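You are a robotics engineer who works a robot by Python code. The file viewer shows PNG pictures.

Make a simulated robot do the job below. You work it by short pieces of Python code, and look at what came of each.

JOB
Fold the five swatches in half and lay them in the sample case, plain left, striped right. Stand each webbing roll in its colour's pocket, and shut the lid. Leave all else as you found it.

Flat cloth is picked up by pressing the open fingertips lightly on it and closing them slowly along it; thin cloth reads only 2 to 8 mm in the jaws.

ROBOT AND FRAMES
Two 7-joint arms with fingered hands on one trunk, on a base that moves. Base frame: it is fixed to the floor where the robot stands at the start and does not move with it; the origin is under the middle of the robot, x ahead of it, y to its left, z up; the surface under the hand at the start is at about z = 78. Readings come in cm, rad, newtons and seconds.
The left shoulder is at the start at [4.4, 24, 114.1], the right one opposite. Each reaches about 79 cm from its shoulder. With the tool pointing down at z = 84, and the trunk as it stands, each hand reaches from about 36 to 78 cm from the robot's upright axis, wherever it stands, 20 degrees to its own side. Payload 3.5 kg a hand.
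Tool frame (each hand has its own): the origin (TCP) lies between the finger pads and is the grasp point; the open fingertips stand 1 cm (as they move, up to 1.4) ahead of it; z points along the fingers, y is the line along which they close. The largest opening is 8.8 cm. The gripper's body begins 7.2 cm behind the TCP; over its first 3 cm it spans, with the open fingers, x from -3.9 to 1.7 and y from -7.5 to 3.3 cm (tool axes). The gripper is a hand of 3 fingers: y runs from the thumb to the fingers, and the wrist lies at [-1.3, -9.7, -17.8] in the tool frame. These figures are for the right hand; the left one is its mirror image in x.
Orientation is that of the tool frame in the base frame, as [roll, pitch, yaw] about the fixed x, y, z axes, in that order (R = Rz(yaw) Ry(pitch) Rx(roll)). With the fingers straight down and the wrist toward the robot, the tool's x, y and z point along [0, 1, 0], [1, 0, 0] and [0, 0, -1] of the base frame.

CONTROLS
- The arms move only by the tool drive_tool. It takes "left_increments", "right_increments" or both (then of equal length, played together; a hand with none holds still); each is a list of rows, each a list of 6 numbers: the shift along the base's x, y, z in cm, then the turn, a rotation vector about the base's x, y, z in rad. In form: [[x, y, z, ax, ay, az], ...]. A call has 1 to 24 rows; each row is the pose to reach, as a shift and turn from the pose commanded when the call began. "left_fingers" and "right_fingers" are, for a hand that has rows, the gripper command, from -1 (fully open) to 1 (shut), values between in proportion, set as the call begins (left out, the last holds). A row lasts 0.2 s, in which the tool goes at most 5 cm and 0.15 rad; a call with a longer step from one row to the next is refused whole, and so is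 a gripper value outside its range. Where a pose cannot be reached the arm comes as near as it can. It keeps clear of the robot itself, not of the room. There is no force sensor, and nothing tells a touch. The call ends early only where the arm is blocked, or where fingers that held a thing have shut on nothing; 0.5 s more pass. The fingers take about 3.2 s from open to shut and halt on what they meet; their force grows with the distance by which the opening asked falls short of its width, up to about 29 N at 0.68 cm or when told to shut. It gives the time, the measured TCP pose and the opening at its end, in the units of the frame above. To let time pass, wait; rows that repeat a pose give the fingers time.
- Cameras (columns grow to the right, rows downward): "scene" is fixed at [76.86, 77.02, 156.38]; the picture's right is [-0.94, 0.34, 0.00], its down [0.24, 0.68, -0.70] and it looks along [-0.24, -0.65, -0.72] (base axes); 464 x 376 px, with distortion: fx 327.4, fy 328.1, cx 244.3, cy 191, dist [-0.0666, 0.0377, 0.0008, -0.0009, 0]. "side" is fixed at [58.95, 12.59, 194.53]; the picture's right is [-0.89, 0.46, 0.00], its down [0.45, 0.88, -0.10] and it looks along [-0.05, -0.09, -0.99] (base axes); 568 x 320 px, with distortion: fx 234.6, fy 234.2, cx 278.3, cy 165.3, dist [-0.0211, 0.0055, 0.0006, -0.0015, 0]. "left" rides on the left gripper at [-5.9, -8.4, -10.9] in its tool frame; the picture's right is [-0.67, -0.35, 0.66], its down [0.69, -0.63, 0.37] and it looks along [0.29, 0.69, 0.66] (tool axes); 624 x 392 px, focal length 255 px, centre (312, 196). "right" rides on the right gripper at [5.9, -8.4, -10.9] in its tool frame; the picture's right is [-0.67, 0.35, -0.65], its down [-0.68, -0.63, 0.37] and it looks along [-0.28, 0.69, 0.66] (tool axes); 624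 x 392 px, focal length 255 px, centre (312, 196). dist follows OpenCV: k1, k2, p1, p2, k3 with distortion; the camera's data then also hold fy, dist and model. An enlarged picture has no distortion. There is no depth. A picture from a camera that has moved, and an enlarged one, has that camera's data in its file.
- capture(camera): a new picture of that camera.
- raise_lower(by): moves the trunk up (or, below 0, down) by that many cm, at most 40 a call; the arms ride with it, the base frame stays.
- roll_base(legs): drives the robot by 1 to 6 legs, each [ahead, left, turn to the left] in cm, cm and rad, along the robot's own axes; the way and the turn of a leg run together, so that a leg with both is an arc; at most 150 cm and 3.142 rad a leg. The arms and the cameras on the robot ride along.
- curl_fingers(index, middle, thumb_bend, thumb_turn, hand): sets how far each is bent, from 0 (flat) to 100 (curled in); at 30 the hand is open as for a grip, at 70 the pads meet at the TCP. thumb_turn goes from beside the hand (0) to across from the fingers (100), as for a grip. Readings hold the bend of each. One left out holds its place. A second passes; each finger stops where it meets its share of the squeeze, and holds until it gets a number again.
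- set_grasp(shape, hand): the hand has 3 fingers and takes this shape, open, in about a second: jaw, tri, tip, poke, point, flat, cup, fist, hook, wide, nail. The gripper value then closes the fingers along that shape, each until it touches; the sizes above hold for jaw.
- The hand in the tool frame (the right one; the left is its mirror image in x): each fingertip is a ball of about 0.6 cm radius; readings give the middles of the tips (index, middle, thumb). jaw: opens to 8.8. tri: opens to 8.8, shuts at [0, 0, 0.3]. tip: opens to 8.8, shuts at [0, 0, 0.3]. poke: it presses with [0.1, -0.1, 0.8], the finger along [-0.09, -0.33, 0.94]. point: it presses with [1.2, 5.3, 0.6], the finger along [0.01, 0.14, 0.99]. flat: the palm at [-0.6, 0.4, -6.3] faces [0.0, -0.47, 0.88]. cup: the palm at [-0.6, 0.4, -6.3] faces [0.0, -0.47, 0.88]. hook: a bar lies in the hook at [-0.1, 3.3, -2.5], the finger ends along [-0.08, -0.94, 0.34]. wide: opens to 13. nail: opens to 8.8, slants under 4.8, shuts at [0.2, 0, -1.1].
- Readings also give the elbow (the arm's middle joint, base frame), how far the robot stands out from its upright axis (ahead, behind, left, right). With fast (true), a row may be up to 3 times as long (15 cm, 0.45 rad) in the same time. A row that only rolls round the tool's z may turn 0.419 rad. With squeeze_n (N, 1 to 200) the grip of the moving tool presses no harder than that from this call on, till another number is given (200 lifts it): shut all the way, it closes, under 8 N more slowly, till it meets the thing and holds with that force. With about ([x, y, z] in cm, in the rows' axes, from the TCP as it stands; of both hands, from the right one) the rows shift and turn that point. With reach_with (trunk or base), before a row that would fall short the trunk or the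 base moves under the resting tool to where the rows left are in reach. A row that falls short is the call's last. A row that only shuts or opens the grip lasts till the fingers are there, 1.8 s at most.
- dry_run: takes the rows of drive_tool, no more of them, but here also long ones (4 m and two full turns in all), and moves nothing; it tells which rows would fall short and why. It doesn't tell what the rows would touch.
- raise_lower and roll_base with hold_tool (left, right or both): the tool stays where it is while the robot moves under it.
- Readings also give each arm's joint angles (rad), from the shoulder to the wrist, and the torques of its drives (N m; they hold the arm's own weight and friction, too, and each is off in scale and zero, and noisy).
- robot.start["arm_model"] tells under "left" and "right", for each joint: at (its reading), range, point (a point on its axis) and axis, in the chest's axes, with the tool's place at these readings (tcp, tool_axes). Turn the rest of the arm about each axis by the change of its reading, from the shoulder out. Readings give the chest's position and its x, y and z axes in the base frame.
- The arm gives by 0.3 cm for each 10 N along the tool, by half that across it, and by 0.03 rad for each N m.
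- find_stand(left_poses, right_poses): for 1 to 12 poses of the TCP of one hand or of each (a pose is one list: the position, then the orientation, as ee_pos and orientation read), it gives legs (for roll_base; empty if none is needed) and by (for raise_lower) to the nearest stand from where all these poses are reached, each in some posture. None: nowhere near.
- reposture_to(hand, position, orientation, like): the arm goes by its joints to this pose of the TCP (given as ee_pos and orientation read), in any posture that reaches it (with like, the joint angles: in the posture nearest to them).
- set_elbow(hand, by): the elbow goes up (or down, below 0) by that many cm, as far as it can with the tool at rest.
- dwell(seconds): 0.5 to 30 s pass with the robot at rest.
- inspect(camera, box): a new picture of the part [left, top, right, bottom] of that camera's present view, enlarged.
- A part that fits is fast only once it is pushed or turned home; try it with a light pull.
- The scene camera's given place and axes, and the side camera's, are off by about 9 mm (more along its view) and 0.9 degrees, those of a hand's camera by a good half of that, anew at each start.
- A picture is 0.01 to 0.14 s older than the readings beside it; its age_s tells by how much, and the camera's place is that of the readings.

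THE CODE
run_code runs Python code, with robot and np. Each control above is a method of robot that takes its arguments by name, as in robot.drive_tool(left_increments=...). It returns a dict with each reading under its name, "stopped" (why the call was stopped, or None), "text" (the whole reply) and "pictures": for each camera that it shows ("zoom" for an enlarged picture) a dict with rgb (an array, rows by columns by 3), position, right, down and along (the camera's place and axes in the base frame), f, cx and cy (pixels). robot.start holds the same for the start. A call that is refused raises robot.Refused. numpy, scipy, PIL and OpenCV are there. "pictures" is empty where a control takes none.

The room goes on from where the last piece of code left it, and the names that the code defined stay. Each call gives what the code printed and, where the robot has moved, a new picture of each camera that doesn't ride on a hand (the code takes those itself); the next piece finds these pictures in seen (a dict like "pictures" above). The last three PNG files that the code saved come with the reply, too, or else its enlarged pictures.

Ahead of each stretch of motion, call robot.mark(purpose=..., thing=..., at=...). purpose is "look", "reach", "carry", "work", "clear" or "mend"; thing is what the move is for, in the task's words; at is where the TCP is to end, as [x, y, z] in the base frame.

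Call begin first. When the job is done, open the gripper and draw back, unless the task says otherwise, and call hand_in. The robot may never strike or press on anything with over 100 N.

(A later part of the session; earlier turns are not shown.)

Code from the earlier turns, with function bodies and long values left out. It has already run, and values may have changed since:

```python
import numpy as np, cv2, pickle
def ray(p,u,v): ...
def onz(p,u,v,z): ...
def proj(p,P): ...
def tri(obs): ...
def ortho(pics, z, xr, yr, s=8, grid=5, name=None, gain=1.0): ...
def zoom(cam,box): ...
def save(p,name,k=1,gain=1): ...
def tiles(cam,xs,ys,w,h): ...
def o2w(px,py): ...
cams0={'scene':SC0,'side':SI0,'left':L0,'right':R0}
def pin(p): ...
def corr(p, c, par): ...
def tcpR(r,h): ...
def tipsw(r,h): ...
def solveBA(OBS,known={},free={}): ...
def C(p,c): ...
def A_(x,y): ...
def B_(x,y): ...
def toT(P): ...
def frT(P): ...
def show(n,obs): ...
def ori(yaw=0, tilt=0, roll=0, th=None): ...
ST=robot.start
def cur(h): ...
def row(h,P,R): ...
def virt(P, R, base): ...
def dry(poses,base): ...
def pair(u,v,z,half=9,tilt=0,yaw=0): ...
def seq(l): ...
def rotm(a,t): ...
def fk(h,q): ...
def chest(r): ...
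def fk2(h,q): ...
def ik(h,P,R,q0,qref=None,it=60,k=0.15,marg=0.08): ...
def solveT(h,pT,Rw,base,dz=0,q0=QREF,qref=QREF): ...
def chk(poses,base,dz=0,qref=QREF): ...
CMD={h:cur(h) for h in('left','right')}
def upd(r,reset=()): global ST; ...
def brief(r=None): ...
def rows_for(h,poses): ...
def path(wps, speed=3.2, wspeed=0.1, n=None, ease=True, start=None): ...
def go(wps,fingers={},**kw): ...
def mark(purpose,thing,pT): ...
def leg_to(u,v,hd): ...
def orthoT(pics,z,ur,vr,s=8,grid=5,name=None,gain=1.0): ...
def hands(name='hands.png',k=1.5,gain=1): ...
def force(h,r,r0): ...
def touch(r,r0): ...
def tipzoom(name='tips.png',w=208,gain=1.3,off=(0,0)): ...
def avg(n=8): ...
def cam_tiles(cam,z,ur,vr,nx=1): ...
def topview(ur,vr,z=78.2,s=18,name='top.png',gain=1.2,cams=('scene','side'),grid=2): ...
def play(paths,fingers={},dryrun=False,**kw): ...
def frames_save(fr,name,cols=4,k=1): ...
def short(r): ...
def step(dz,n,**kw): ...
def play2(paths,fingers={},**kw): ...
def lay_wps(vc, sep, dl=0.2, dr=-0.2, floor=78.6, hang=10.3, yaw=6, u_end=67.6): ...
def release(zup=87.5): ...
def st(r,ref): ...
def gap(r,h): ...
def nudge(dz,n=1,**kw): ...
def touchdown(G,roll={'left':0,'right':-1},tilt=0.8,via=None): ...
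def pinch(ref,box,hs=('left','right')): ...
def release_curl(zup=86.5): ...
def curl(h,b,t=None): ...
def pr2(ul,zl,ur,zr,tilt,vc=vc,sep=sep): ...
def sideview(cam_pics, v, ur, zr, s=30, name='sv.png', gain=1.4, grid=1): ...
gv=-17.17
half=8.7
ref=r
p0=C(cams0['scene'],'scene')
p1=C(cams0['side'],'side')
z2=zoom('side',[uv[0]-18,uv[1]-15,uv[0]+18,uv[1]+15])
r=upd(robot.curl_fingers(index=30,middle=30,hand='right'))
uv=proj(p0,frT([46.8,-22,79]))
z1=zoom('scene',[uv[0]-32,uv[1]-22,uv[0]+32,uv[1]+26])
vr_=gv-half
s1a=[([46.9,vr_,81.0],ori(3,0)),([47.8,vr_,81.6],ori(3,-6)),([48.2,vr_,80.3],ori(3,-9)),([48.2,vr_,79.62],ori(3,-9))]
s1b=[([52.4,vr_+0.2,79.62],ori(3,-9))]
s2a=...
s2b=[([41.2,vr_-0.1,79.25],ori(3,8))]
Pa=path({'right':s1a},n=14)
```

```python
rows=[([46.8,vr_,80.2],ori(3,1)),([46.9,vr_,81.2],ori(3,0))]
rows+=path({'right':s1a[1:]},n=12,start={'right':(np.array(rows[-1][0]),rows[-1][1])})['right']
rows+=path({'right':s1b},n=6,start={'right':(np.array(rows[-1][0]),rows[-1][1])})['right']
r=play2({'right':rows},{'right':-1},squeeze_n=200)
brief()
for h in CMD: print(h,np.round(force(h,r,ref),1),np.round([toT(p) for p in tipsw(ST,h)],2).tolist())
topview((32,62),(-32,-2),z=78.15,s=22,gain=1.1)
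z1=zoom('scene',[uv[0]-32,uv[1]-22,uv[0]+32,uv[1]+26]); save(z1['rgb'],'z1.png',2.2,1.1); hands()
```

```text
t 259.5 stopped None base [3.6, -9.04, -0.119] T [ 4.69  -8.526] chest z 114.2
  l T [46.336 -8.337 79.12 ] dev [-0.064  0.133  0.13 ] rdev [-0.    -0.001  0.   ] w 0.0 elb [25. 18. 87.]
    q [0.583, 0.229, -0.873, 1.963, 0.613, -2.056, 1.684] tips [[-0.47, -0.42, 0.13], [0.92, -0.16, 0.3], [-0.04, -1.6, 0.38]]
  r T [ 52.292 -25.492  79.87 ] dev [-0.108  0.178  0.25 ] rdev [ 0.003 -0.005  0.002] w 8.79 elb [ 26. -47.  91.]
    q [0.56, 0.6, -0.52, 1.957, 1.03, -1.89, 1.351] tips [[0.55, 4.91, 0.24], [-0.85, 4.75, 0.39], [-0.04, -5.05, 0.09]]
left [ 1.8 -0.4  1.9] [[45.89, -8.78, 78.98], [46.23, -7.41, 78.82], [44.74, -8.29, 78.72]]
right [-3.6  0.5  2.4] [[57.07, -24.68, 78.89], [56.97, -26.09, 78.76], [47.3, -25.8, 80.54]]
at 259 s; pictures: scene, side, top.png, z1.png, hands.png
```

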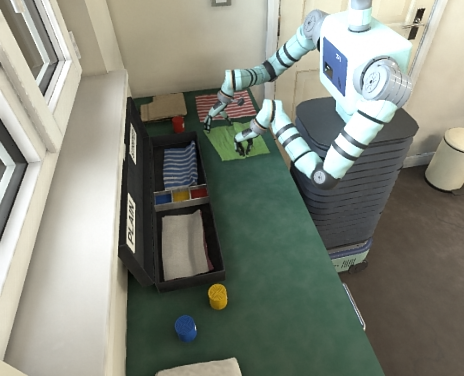

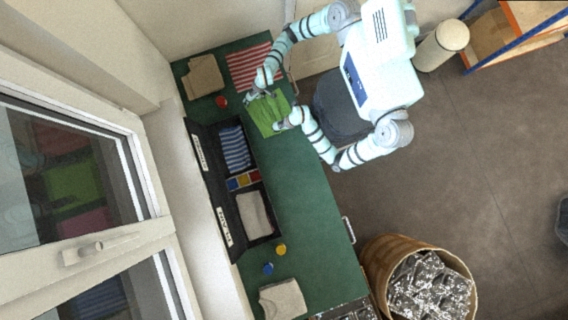

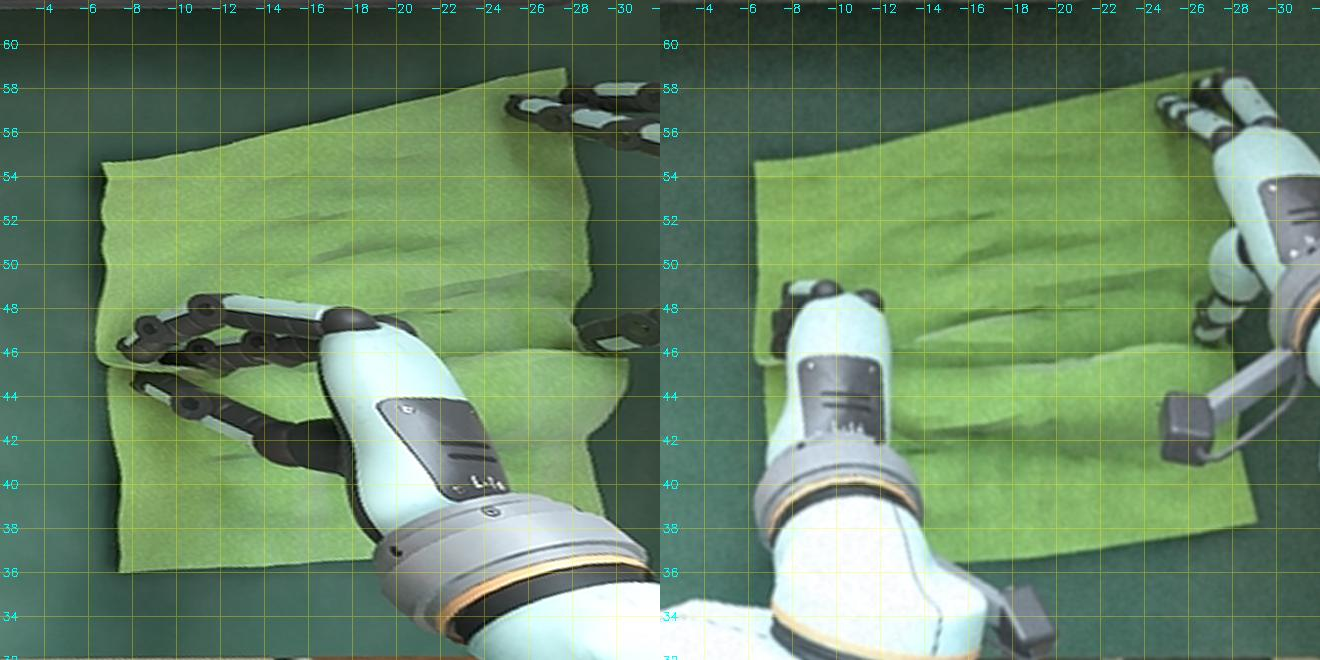

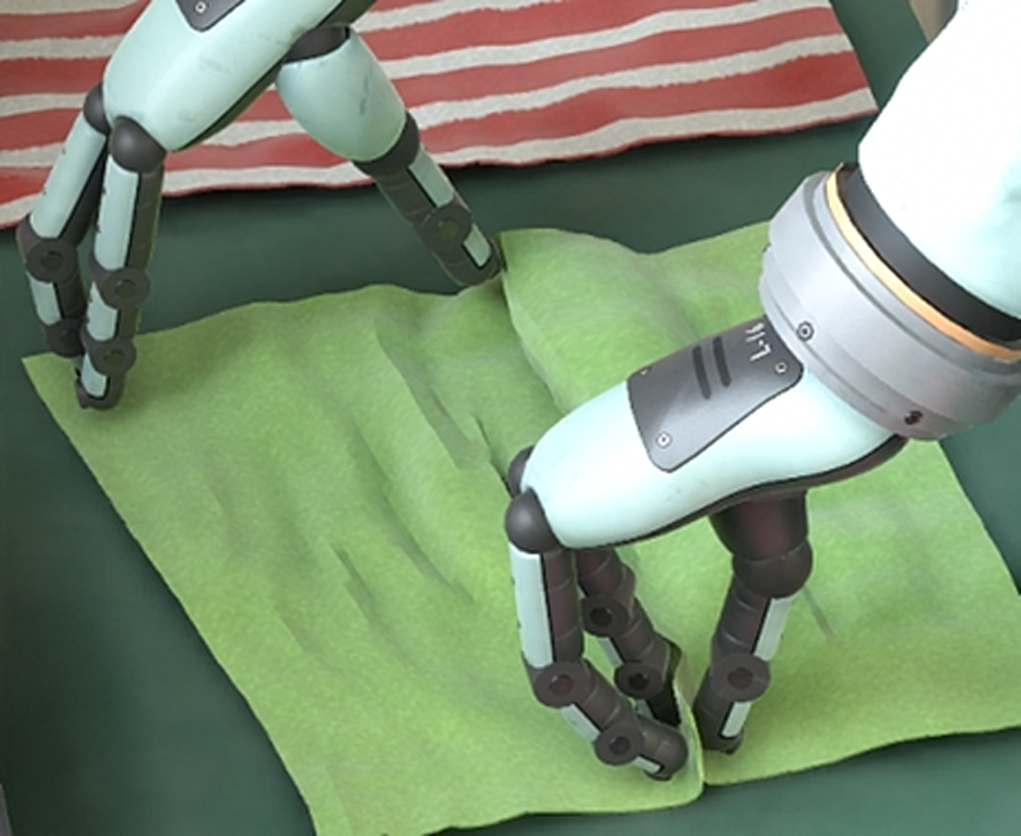

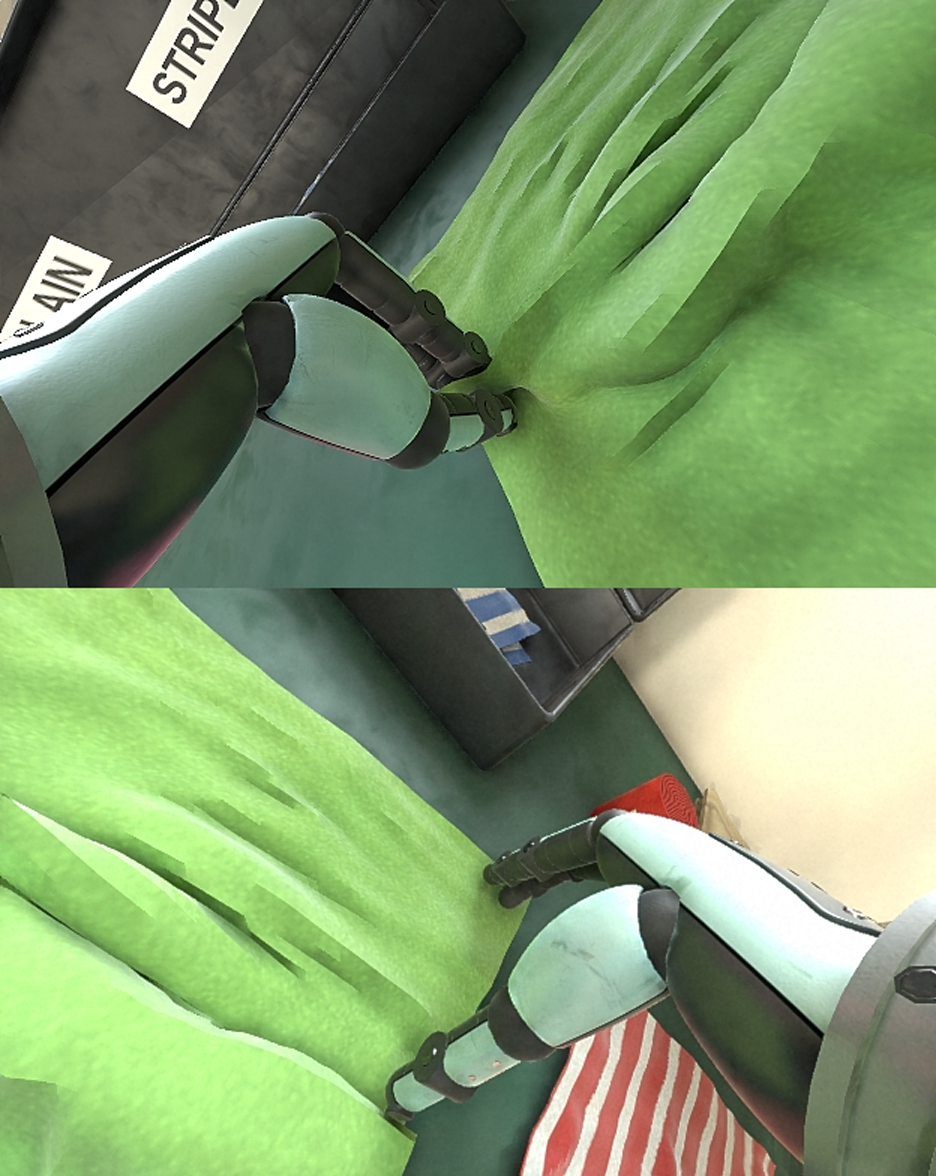

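```python
s2a=[([52.0,vr_,81.2],ori(3,-8)),([47.0,vr_-0.3,81.9],ori(3,3)),([44.9,vr_-0.4,80.6],ori(3,8)),([44.8,vr_-0.4,79.25],ori(3,8))]
rows=path({'right':s2a},speed=2.2)['right']
rows+=path({'right':[([41.5,vr_-0.1,79.25],ori(3,8))]},n=5,start={'right':(np.array(rows[-1][0]),rows[-1][1])})['right']
print(len(rows))
r=play2({'right':rows})
brief()
for h in CMD: print(h,np.round(force(h,r,ref),1),np.round([toT(p) for p in tipsw(ST,h)],2).tolist())
topview((32,62),(-32,-2),z=78.15,s=22,gain=1.1)
z1=zoom('scene',[uv[0]-32,uv[1]-22,uv[0]+32,uv[1]+26]); save(z1['rgb'],'z1.png',2.2,1.1); hands()
```

```text
12
t 262.3 stopped None base [3.6, -9.04, -0.119] T [ 4.69  -8.526] chest z 114.23
  l T [46.358 -8.354 79.11 ] dev [-0.042  0.116  0.12 ] rdev [-0.    -0.001  0.   ] w 0.0 elb [25. 18. 87.]
    q [0.583, 0.229, -0.873, 1.963, 0.614, -2.056, 1.684] tips [[-0.47, -0.42, 0.13], [0.91, -0.32, 0.31], [-0.04, -1.6, 0.38]]
  r T [ 41.466 -25.873  79.43 ] dev [-0.034  0.097  0.18 ] rdev [0.002 0.003 0.001] w 8.59 elb [ 14. -51.  90.]
    q [0.155, 0.719, -0.656, 2.407, 0.449, -1.679, 1.443] tips [[0.55, 4.91, 0.24], [-0.86, 5.03, 0.26], [-0.04, -5.05, 0.09]]
left [ 1.1 -0.3  2.6] [[45.92, -8.8, 78.97], [46.09, -7.43, 78.8], [44.76, -8.31, 78.71]]
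right [4.8 0.6 2.4] [[46.33, -25.06, 79.86], [46.52, -26.47, 79.86], [36.48, -26.18, 78.65]]
at 263 s; pictures: scene, side, top.png, z1.png, hands.png
```

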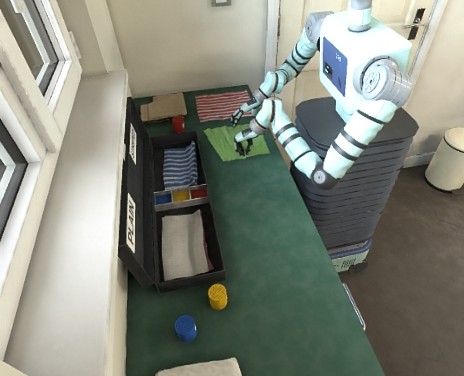

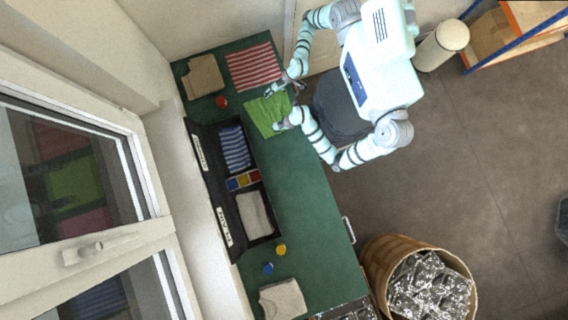

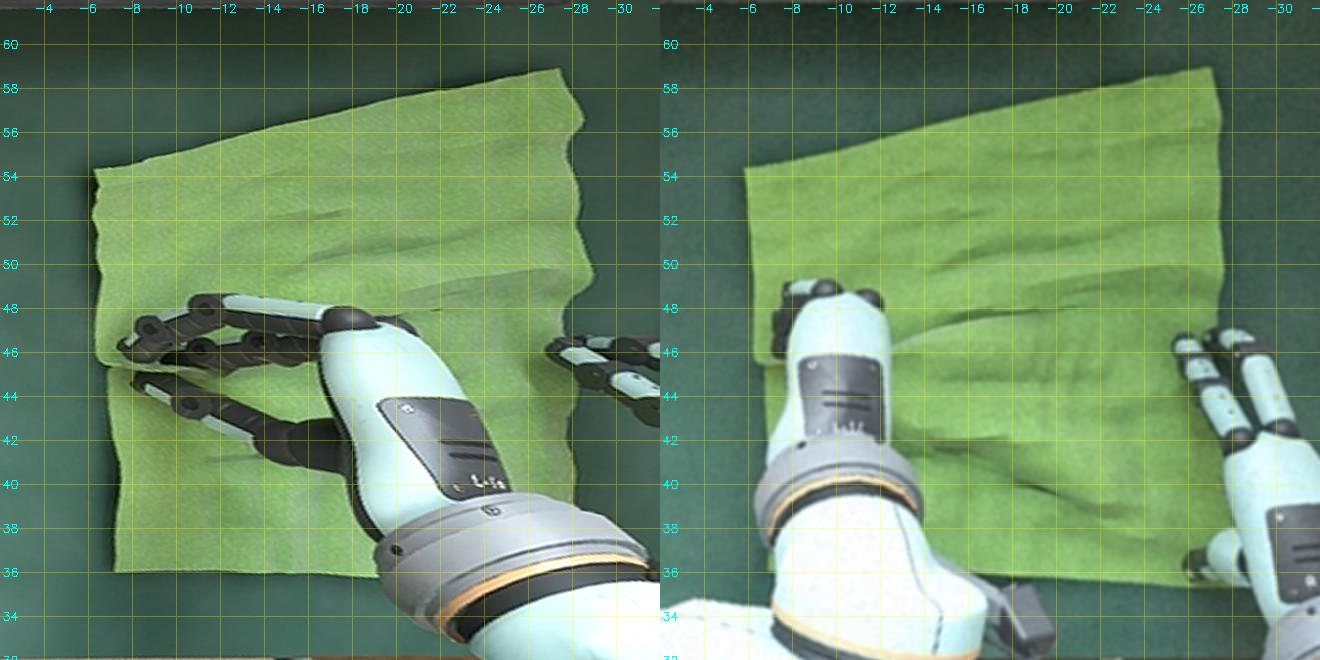

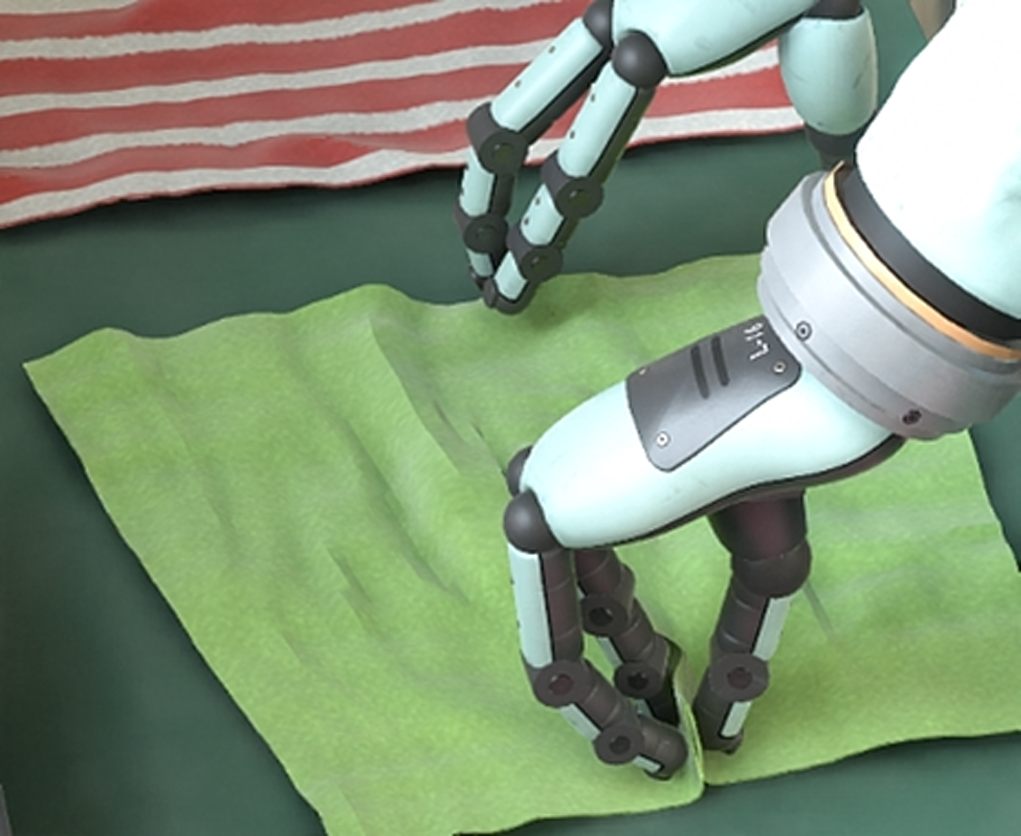

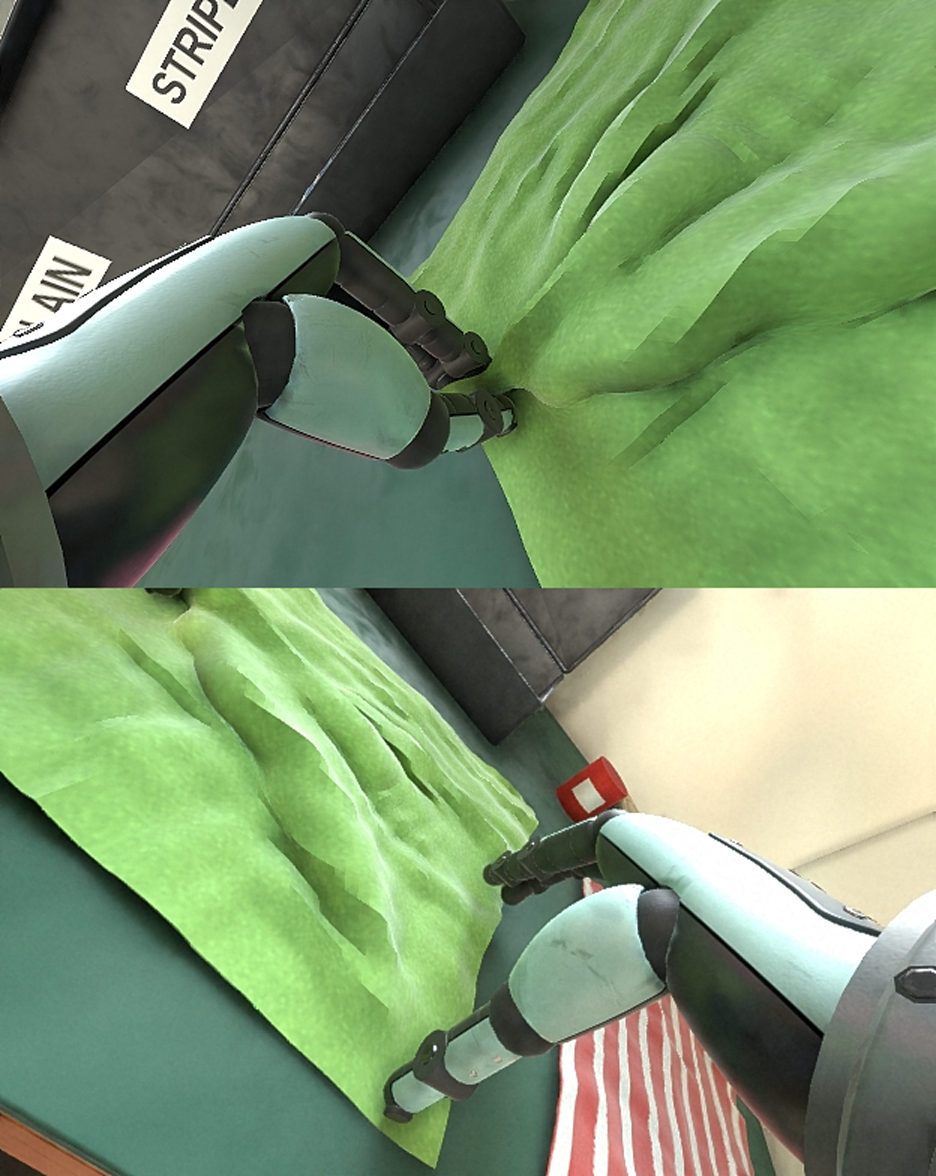

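```python
wp=[([42.0,vr_,80.7],ori(3,7)),([46.3,-25.2,81.0],ori(3,2.5)),([47.25,-25.1,79.9],ori(3,1.2)),([47.25,-25.1,78.76],ori(3,1.2))]
r=play2(path({'right':wp},speed=1.8),{'right':-0.52},squeeze_n=200)
for h in CMD: print(h,np.round(force(h,r,ref),1),np.round([toT(p) for p in tipsw(ST,h)],2).tolist())
print(ST['right_bend'])
r=upd(robot.curl_fingers(index=68,middle=68,hand='right'))
brief(); print(ST['right_bend'])
for h in CMD: print(h,np.round(force(h,r,ref),1),np.round([toT(p) for p in tipsw(ST,h)],2).tolist())
topview((32,62),(-32,-2),z=78.15,s=22,gain=1.1)
z1=zoom('scene',[uv[0]-32,uv[1]-22,uv[0]+32,uv[1]+26]); save(z1['rgb'],'z1.png',2.2,1.1); hands()
```

```text
left [ 1.3 -0.2  2.5] [[45.9, -8.78, 78.98], [46.08, -7.41, 78.81], [44.75, -8.29, 78.72]]
right [-0.8 -0.1  5.2] [[51.15, -24.27, 78.72], [51.21, -25.71, 78.77], [43.26, -25.23, 78.81]]
[40.0, 40.0, 41.0, 99.0]
t 265.6 stopped None base [3.61, -9.04, -0.119] T [ 4.7   -8.524] chest z 114.2
  l T [46.356 -8.334 79.11 ] dev [-0.044  0.136  0.12 ] rdev [-0.002 -0.     0.   ] w 0.0 elb [25. 18. 87.]
    q [0.583, 0.229, -0.873, 1.965, 0.614, -2.058, 1.684] tips [[-0.47, -0.42, 0.13], [0.91, -0.32, 0.31], [-0.04, -1.6, 0.38]]
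  r T [ 47.468 -24.954  79.26 ] dev [0.218 0.146 0.5  ] rdev [-0.002 -0.016  0.002] w 3.42 elb [ 20. -48.  89.]
    q [0.351, 0.63, -0.585, 2.203, 0.693, -1.765, 1.384] tips [[0.47, 0.84, 0.46], [-1.01, 2.27, 0.54], [0.08, -4.1, 0.18]]
[67.0, 54.0, 42.0, 99.0]
left [ 1.8 -0.9  2.3] [[45.91, -8.78, 78.98], [46.09, -7.41, 78.79], [44.76, -8.29, 78.71]]
right [ 4.8 -0.2 11.2] [[48.3, -24.44, 78.83], [49.81, -25.84, 78.81], [43.38, -25.1, 78.93]]
at 266 s; pictures: scene, side, top.png, z1.png, hands.png
```

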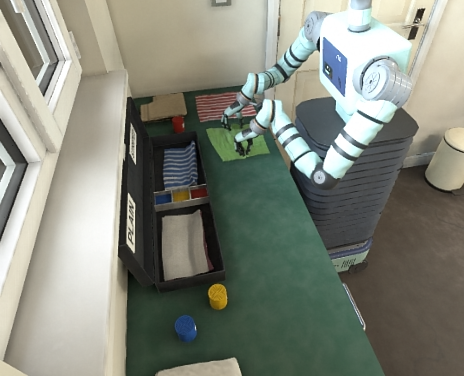

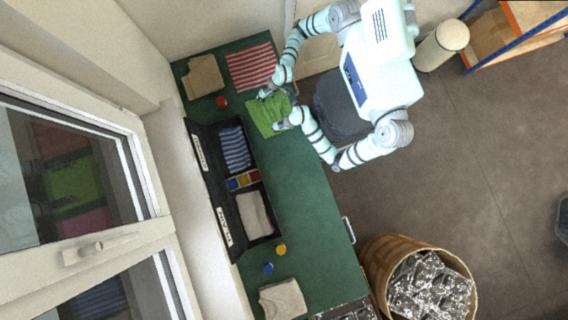

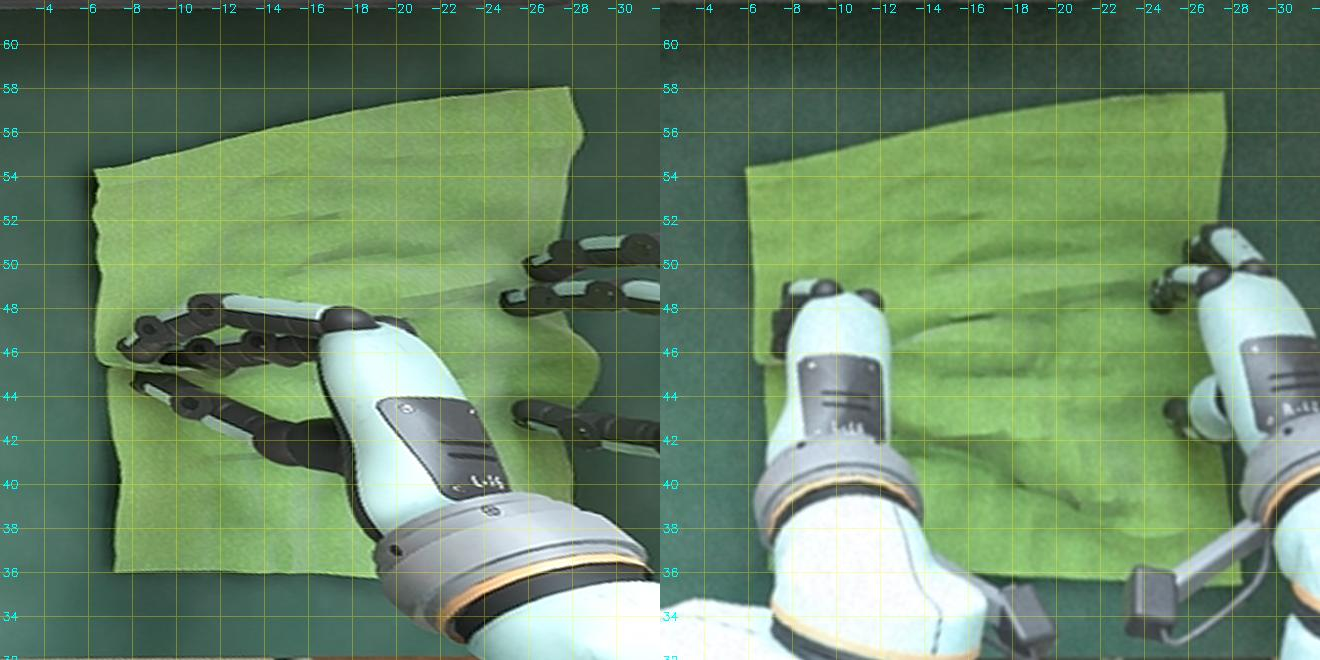

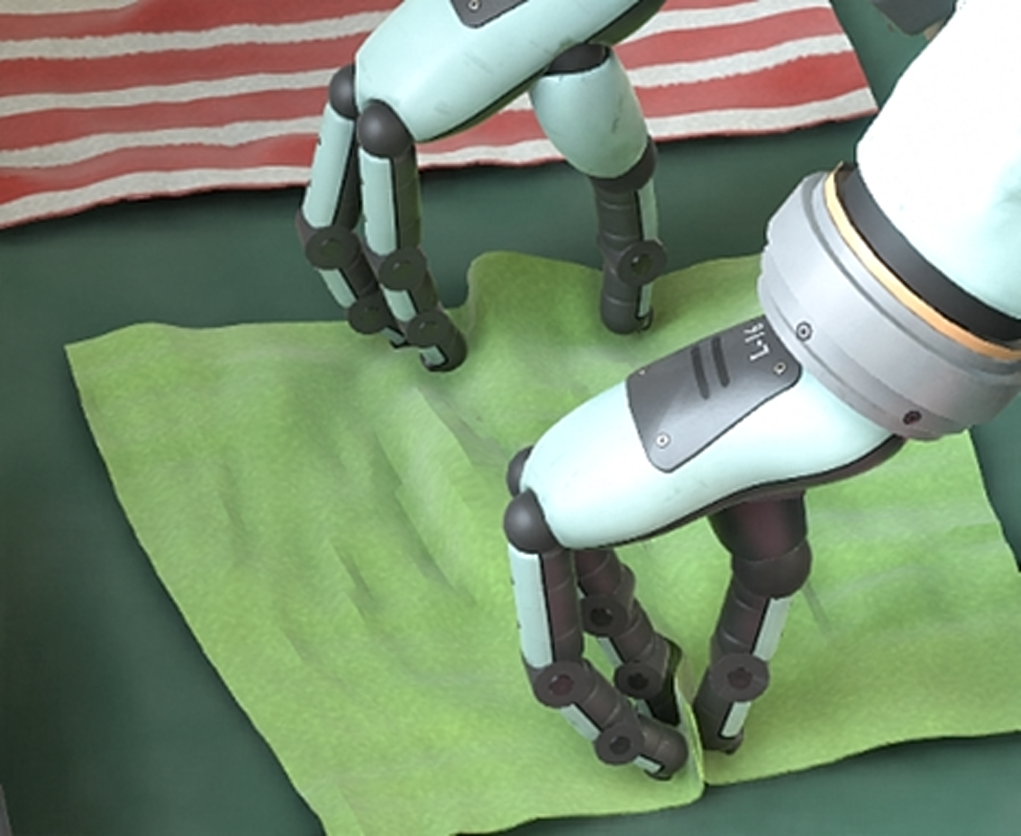

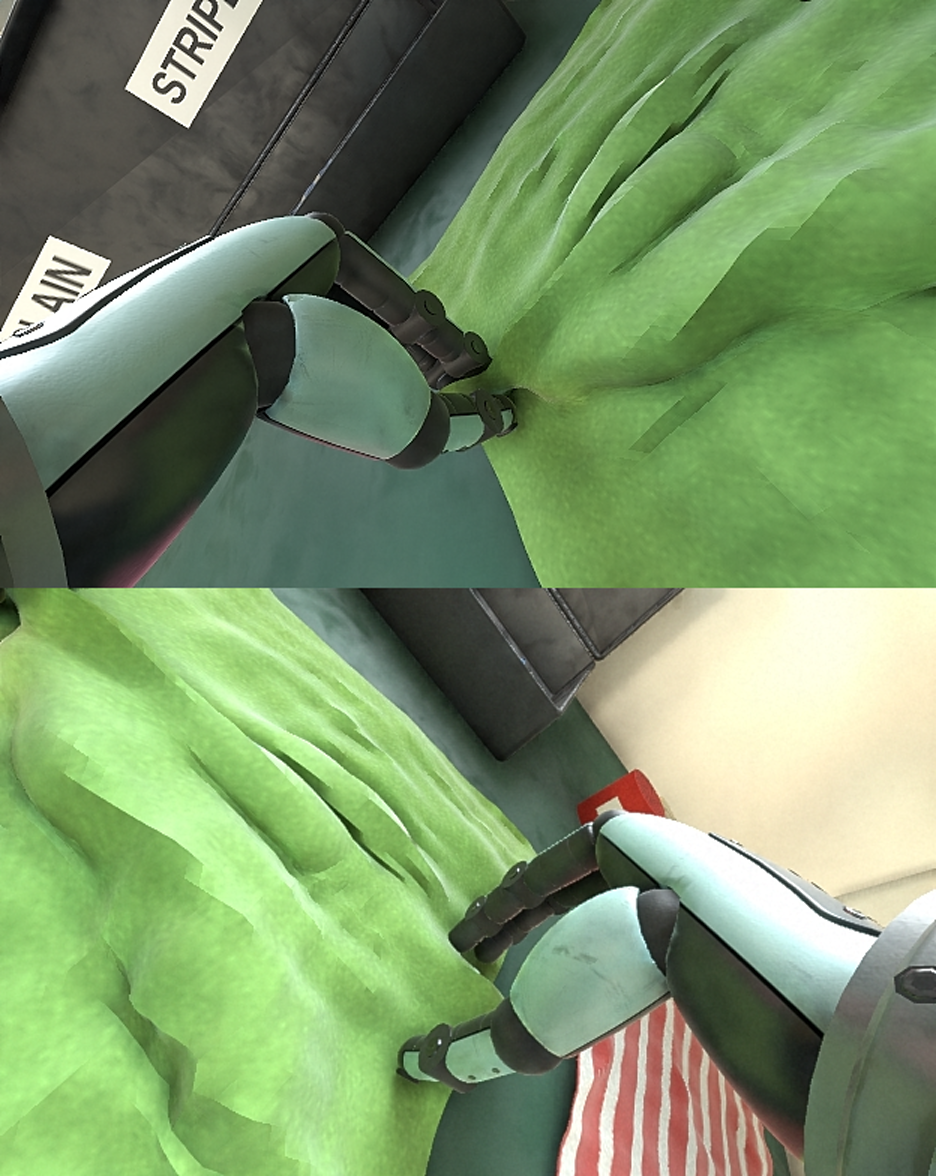

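```python
r=play2({'right':[([47.15,-25.1,78.91],ori(3,2.0))]})
r=upd(robot.curl_fingers(index=71,middle=72,hand='right'))
brief(); print(ST['right_bend'])
for h in CMD: print(h,np.round(force(h,r,ref),1),np.round([toT(p) for p in tipsw(ST,h)],2).tolist())
topview((32,62),(-32,-2),z=78.15,s=22,gain=1.1)
z1=zoom('scene',[uv[0]-26,uv[1]-22,uv[0]+26,uv[1]+18]); save(z1['rgb'],'z1.png',2.2,1.1); tipzoom()
```

```text
t 267.6 stopped None base [3.6, -9.04, -0.119] T [ 4.69  -8.526] chest z 114.19
  l T [46.357 -8.344 79.12 ] dev [-0.043  0.126  0.13 ] rdev [-0.    -0.001  0.   ] w 0.0 elb [25. 18. 87.]
    q [0.583, 0.229, -0.873, 1.965, 0.614, -2.058, 1.684] tips [[-0.47, -0.42, 0.13], [0.91, -0.32, 0.31], [-0.04, -1.6, 0.38]]
  r T [ 47.158 -24.973  79.1  ] dev [0.008 0.127 0.19 ] rdev [-0.003  0.001  0.002] w 2.96 elb [ 19. -48.  89.]
    q [0.344, 0.63, -0.586, 2.208, 0.691, -1.768, 1.388] tips [[0.51, 0.43, 0.29], [-0.93, 0.23, 0.11], [0.14, -4.02, 0.2]]
[71.0, 72.0, 42.0, 99.0]
left [ 1.2 -0.3  2.2] [[45.91, -8.79, 78.98], [46.09, -7.42, 78.81], [44.76, -8.3, 78.72]]
right [-0.6 -0.2  1.7] [[47.57, -24.44, 78.82], [47.44, -25.89, 79.0], [43.15, -25.05, 78.76]]
at 268 s; pictures: scene, side, top.png, z1.png, tips.png
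```

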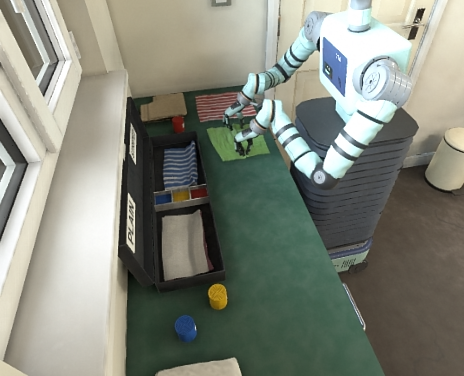

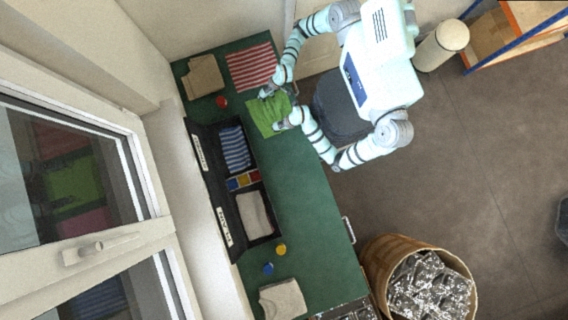

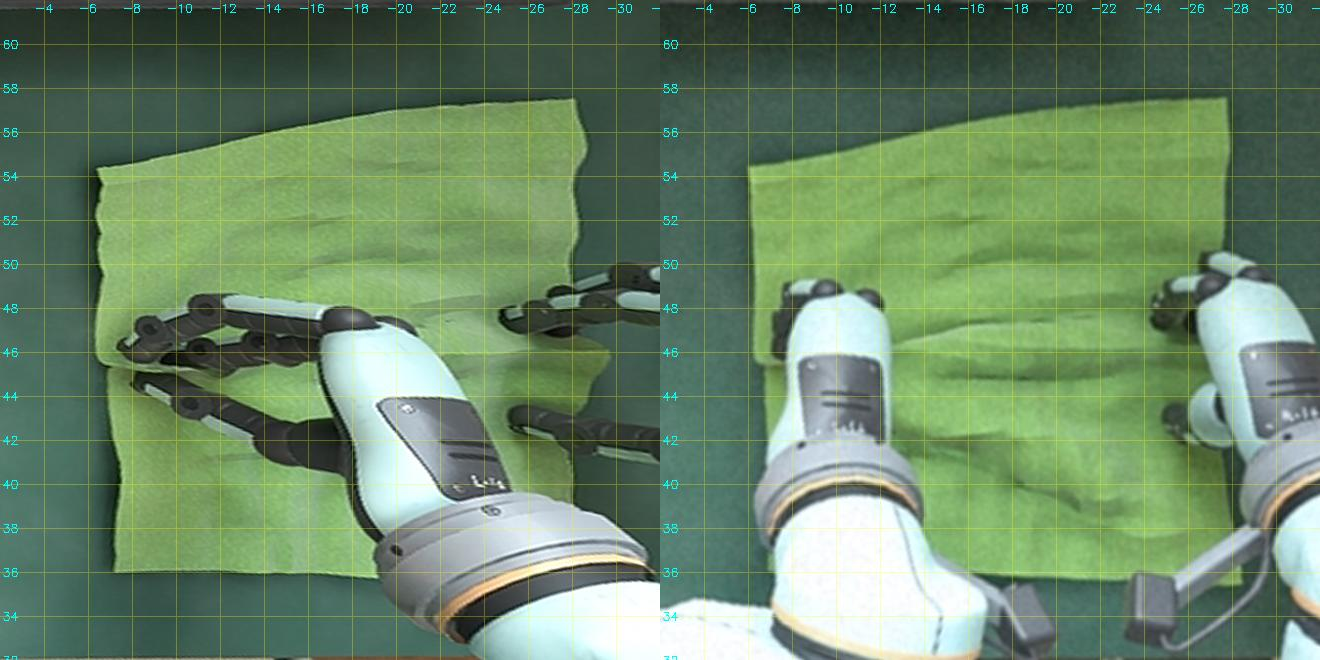

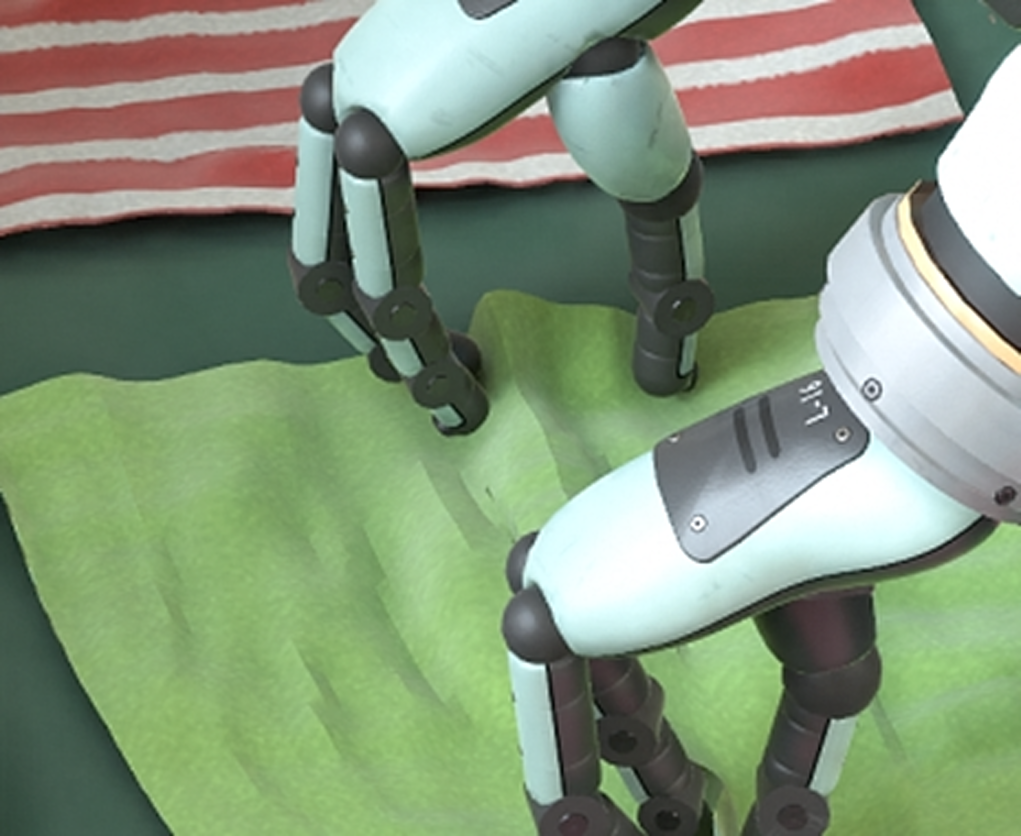

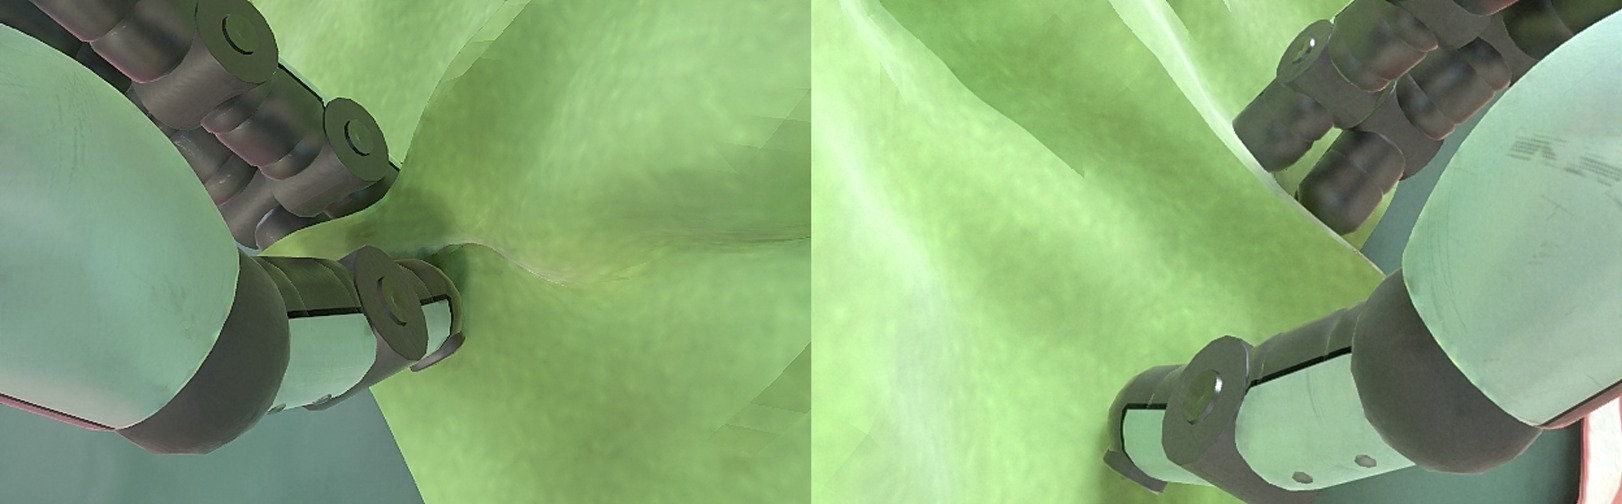

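```python
r=upd(robot.curl_fingers(thumb_bend=56,hand='right'))
brief(); print(ST['right_bend'])
for h in CMD: print(h,np.round(force(h,r,ref),1),np.round([toT(p) for p in tipsw(ST,h)],2).tolist())
topview((32,62),(-32,-2),z=78.15,s=22,gain=1.1)
z1=zoom('scene',[uv[0]-26,uv[1]-22,uv[0]+26,uv[1]+18]); save(z1['rgb'],'z1.png',2.2,1.1); tipzoom()
```

```text
t 268.5 stopped None base [3.6, -9.04, -0.119] T [ 4.69  -8.526] chest z 114.19
  l T [46.347 -8.345 79.12 ] dev [-0.053  0.125  0.13 ] rdev [-0.    -0.001  0.   ] w 0.0 elb [25. 18. 87.]
    q [0.583, 0.229, -0.873, 1.965, 0.614, -2.058, 1.684] tips [[-0.47, -0.42, 0.13], [0.91, -0.32, 0.31], [-0.04, -1.6, 0.38]]
  r T [ 47.13  -24.986  79.14 ] dev [-0.02   0.114  0.23 ] rdev [-0.003  0.003  0.002] w 1.42 elb [ 19. -48.  89.]
    q [0.346, 0.63, -0.586, 2.208, 0.695, -1.77, 1.388] tips [[0.51, 0.43, 0.29], [-0.93, 0.23, 0.11], [0.2, -2.47, 0.27]]
[71.0, 72.0, 55.0, 99.0]
left [ 1.2 -0.   2.2] [[45.9, -8.79, 78.98], [46.08, -7.42, 78.81], [44.75, -8.3, 78.72]]
right [-2.4 -0.7  3.2] [[47.54, -24.45, 78.86], [47.41, -25.9, 79.04], [44.66, -24.92, 78.79]]
at 269 s; pictures: scene, side, top.png, z1.png, tips.png
```

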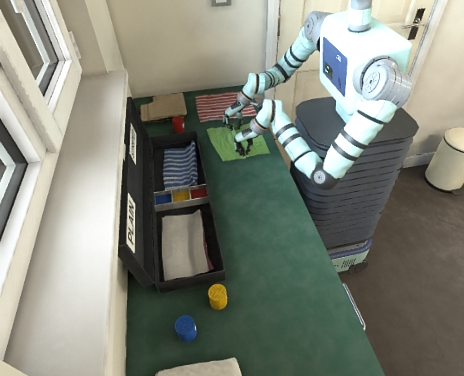

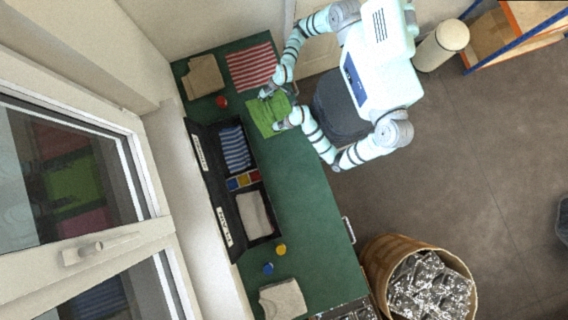

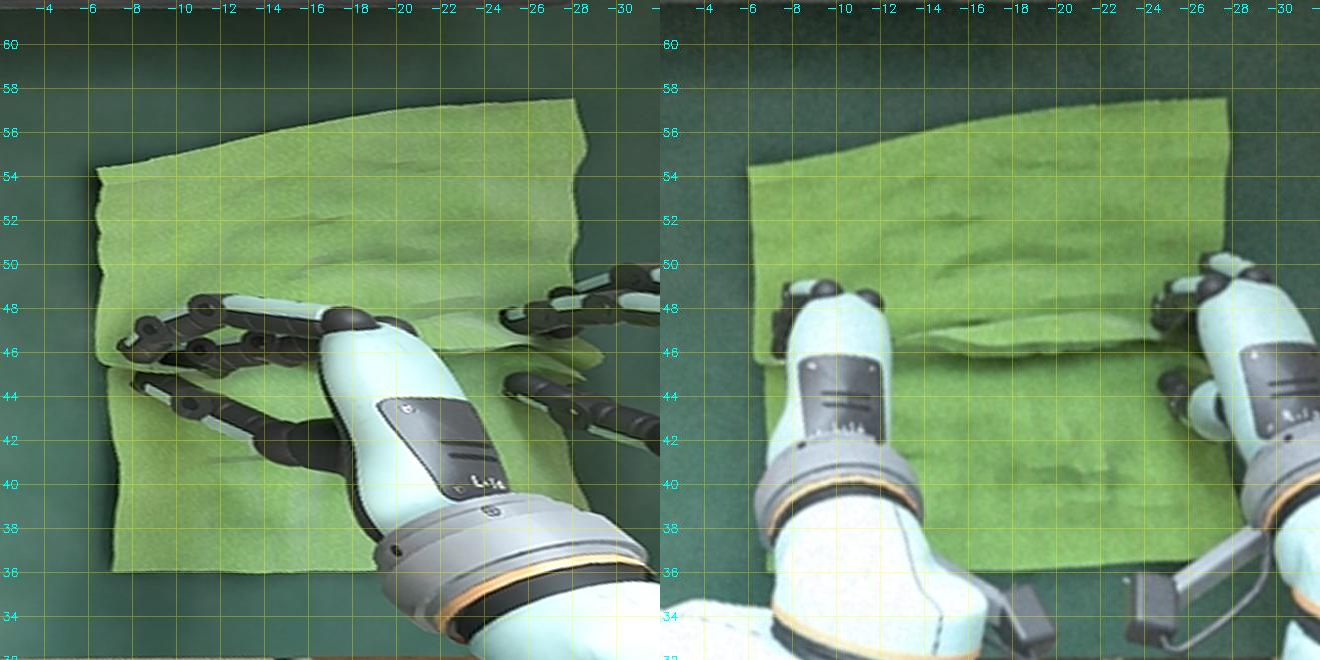

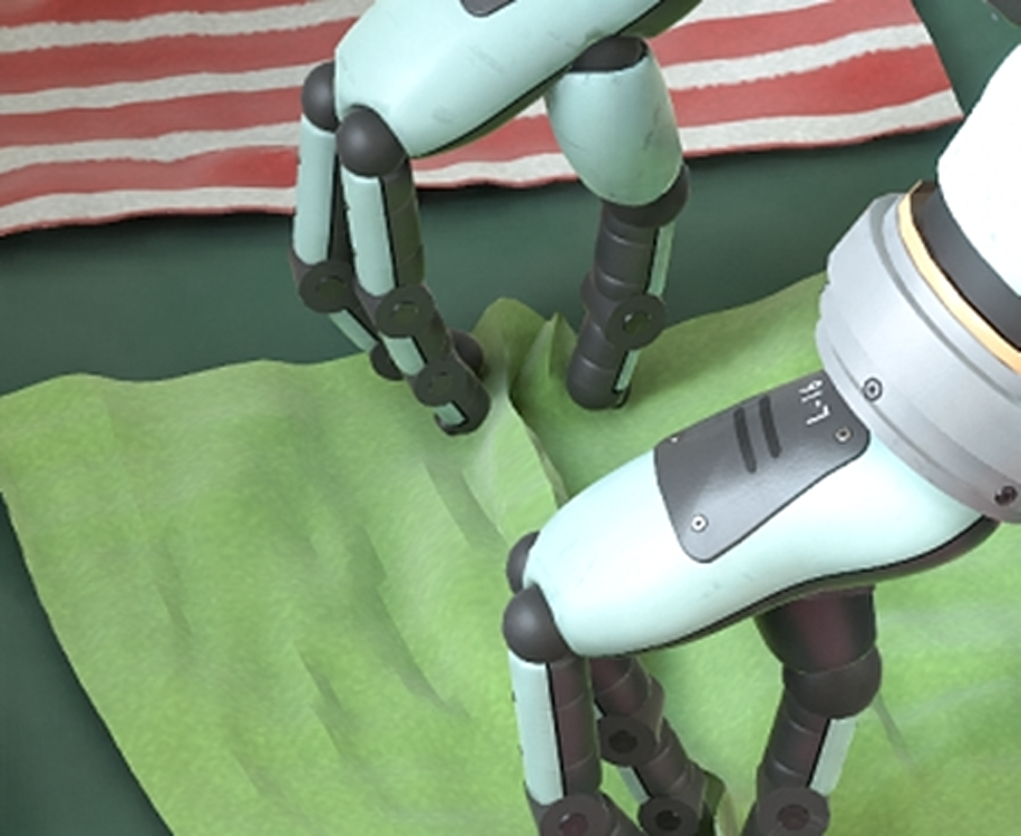

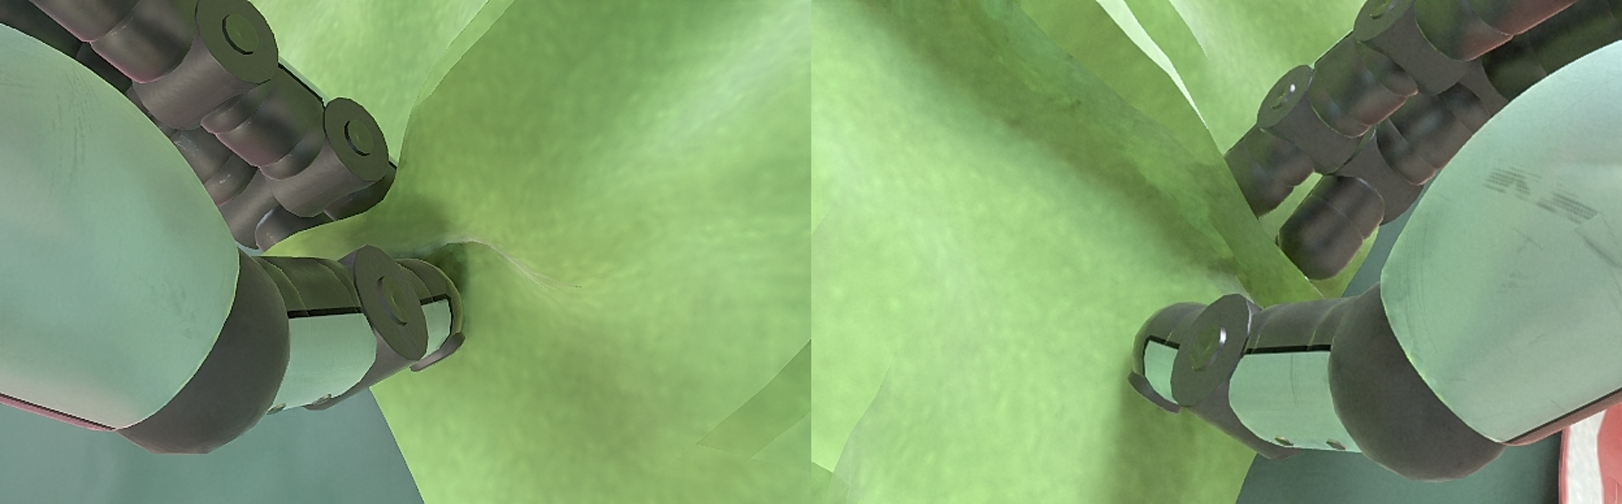

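```python
r=play2({'right':[([47.1,-25.1,79.06],ori(3,1.0))]},squeeze_n=9)
r=upd(robot.curl_fingers(thumb_bend=73,hand='right'))
brief(); print(ST['right_bend'])
for h in CMD: print(h,np.round(force(h,r,ref),1),np.round([toT(p) for p in tipsw(ST,h)],2).tolist())
topview((32,62),(-32,-2),z=78.15,s=22,gain=1.1)
z1=zoom('scene',[uv[0]-26,uv[1]-22,uv[0]+26,uv[1]+18]); save(z1['rgb'],'z1.png',2.2,1.1); tipzoom()
```

```text
t 270.2 stopped None base [3.6, -9.04, -0.119] T [ 4.69  -8.526] chest z 114.2
  l T [46.347 -8.345 79.12 ] dev [-0.053  0.125  0.13 ] rdev [-0.    -0.001  0.   ] w 0.0 elb [25. 18. 87.]
    q [0.583, 0.229, -0.873, 1.965, 0.614, -2.058, 1.684] tips [[-0.47, -0.42, 0.13], [0.91, -0.32, 0.31], [-0.04, -1.6, 0.38]]
  r T [ 47.081 -25.002  79.24 ] dev [-0.019  0.098  0.18 ] rdev [ 0.    -0.005  0.002] w 0.0 elb [ 20. -48.  89.]
    q [0.347, 0.628, -0.579, 2.21, 0.714, -1.78, 1.388] tips [[0.58, 0.59, 0.31], [-0.9, 0.34, 0.01], [0.32, -0.8, 0.29]]
[70.0, 72.0, 70.0, 100.0]
left [ 0.5 -0.   2.9] [[45.9, -8.79, 78.98], [46.08, -7.42, 78.81], [44.75, -8.3, 78.72]]
right [0.2 0.2 1.6] [[47.65, -24.39, 78.94], [47.47, -25.88, 79.24], [46.27, -24.73, 78.93]]
at 270 s; pictures: scene, side, top.png, z1.png, tips.png
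```

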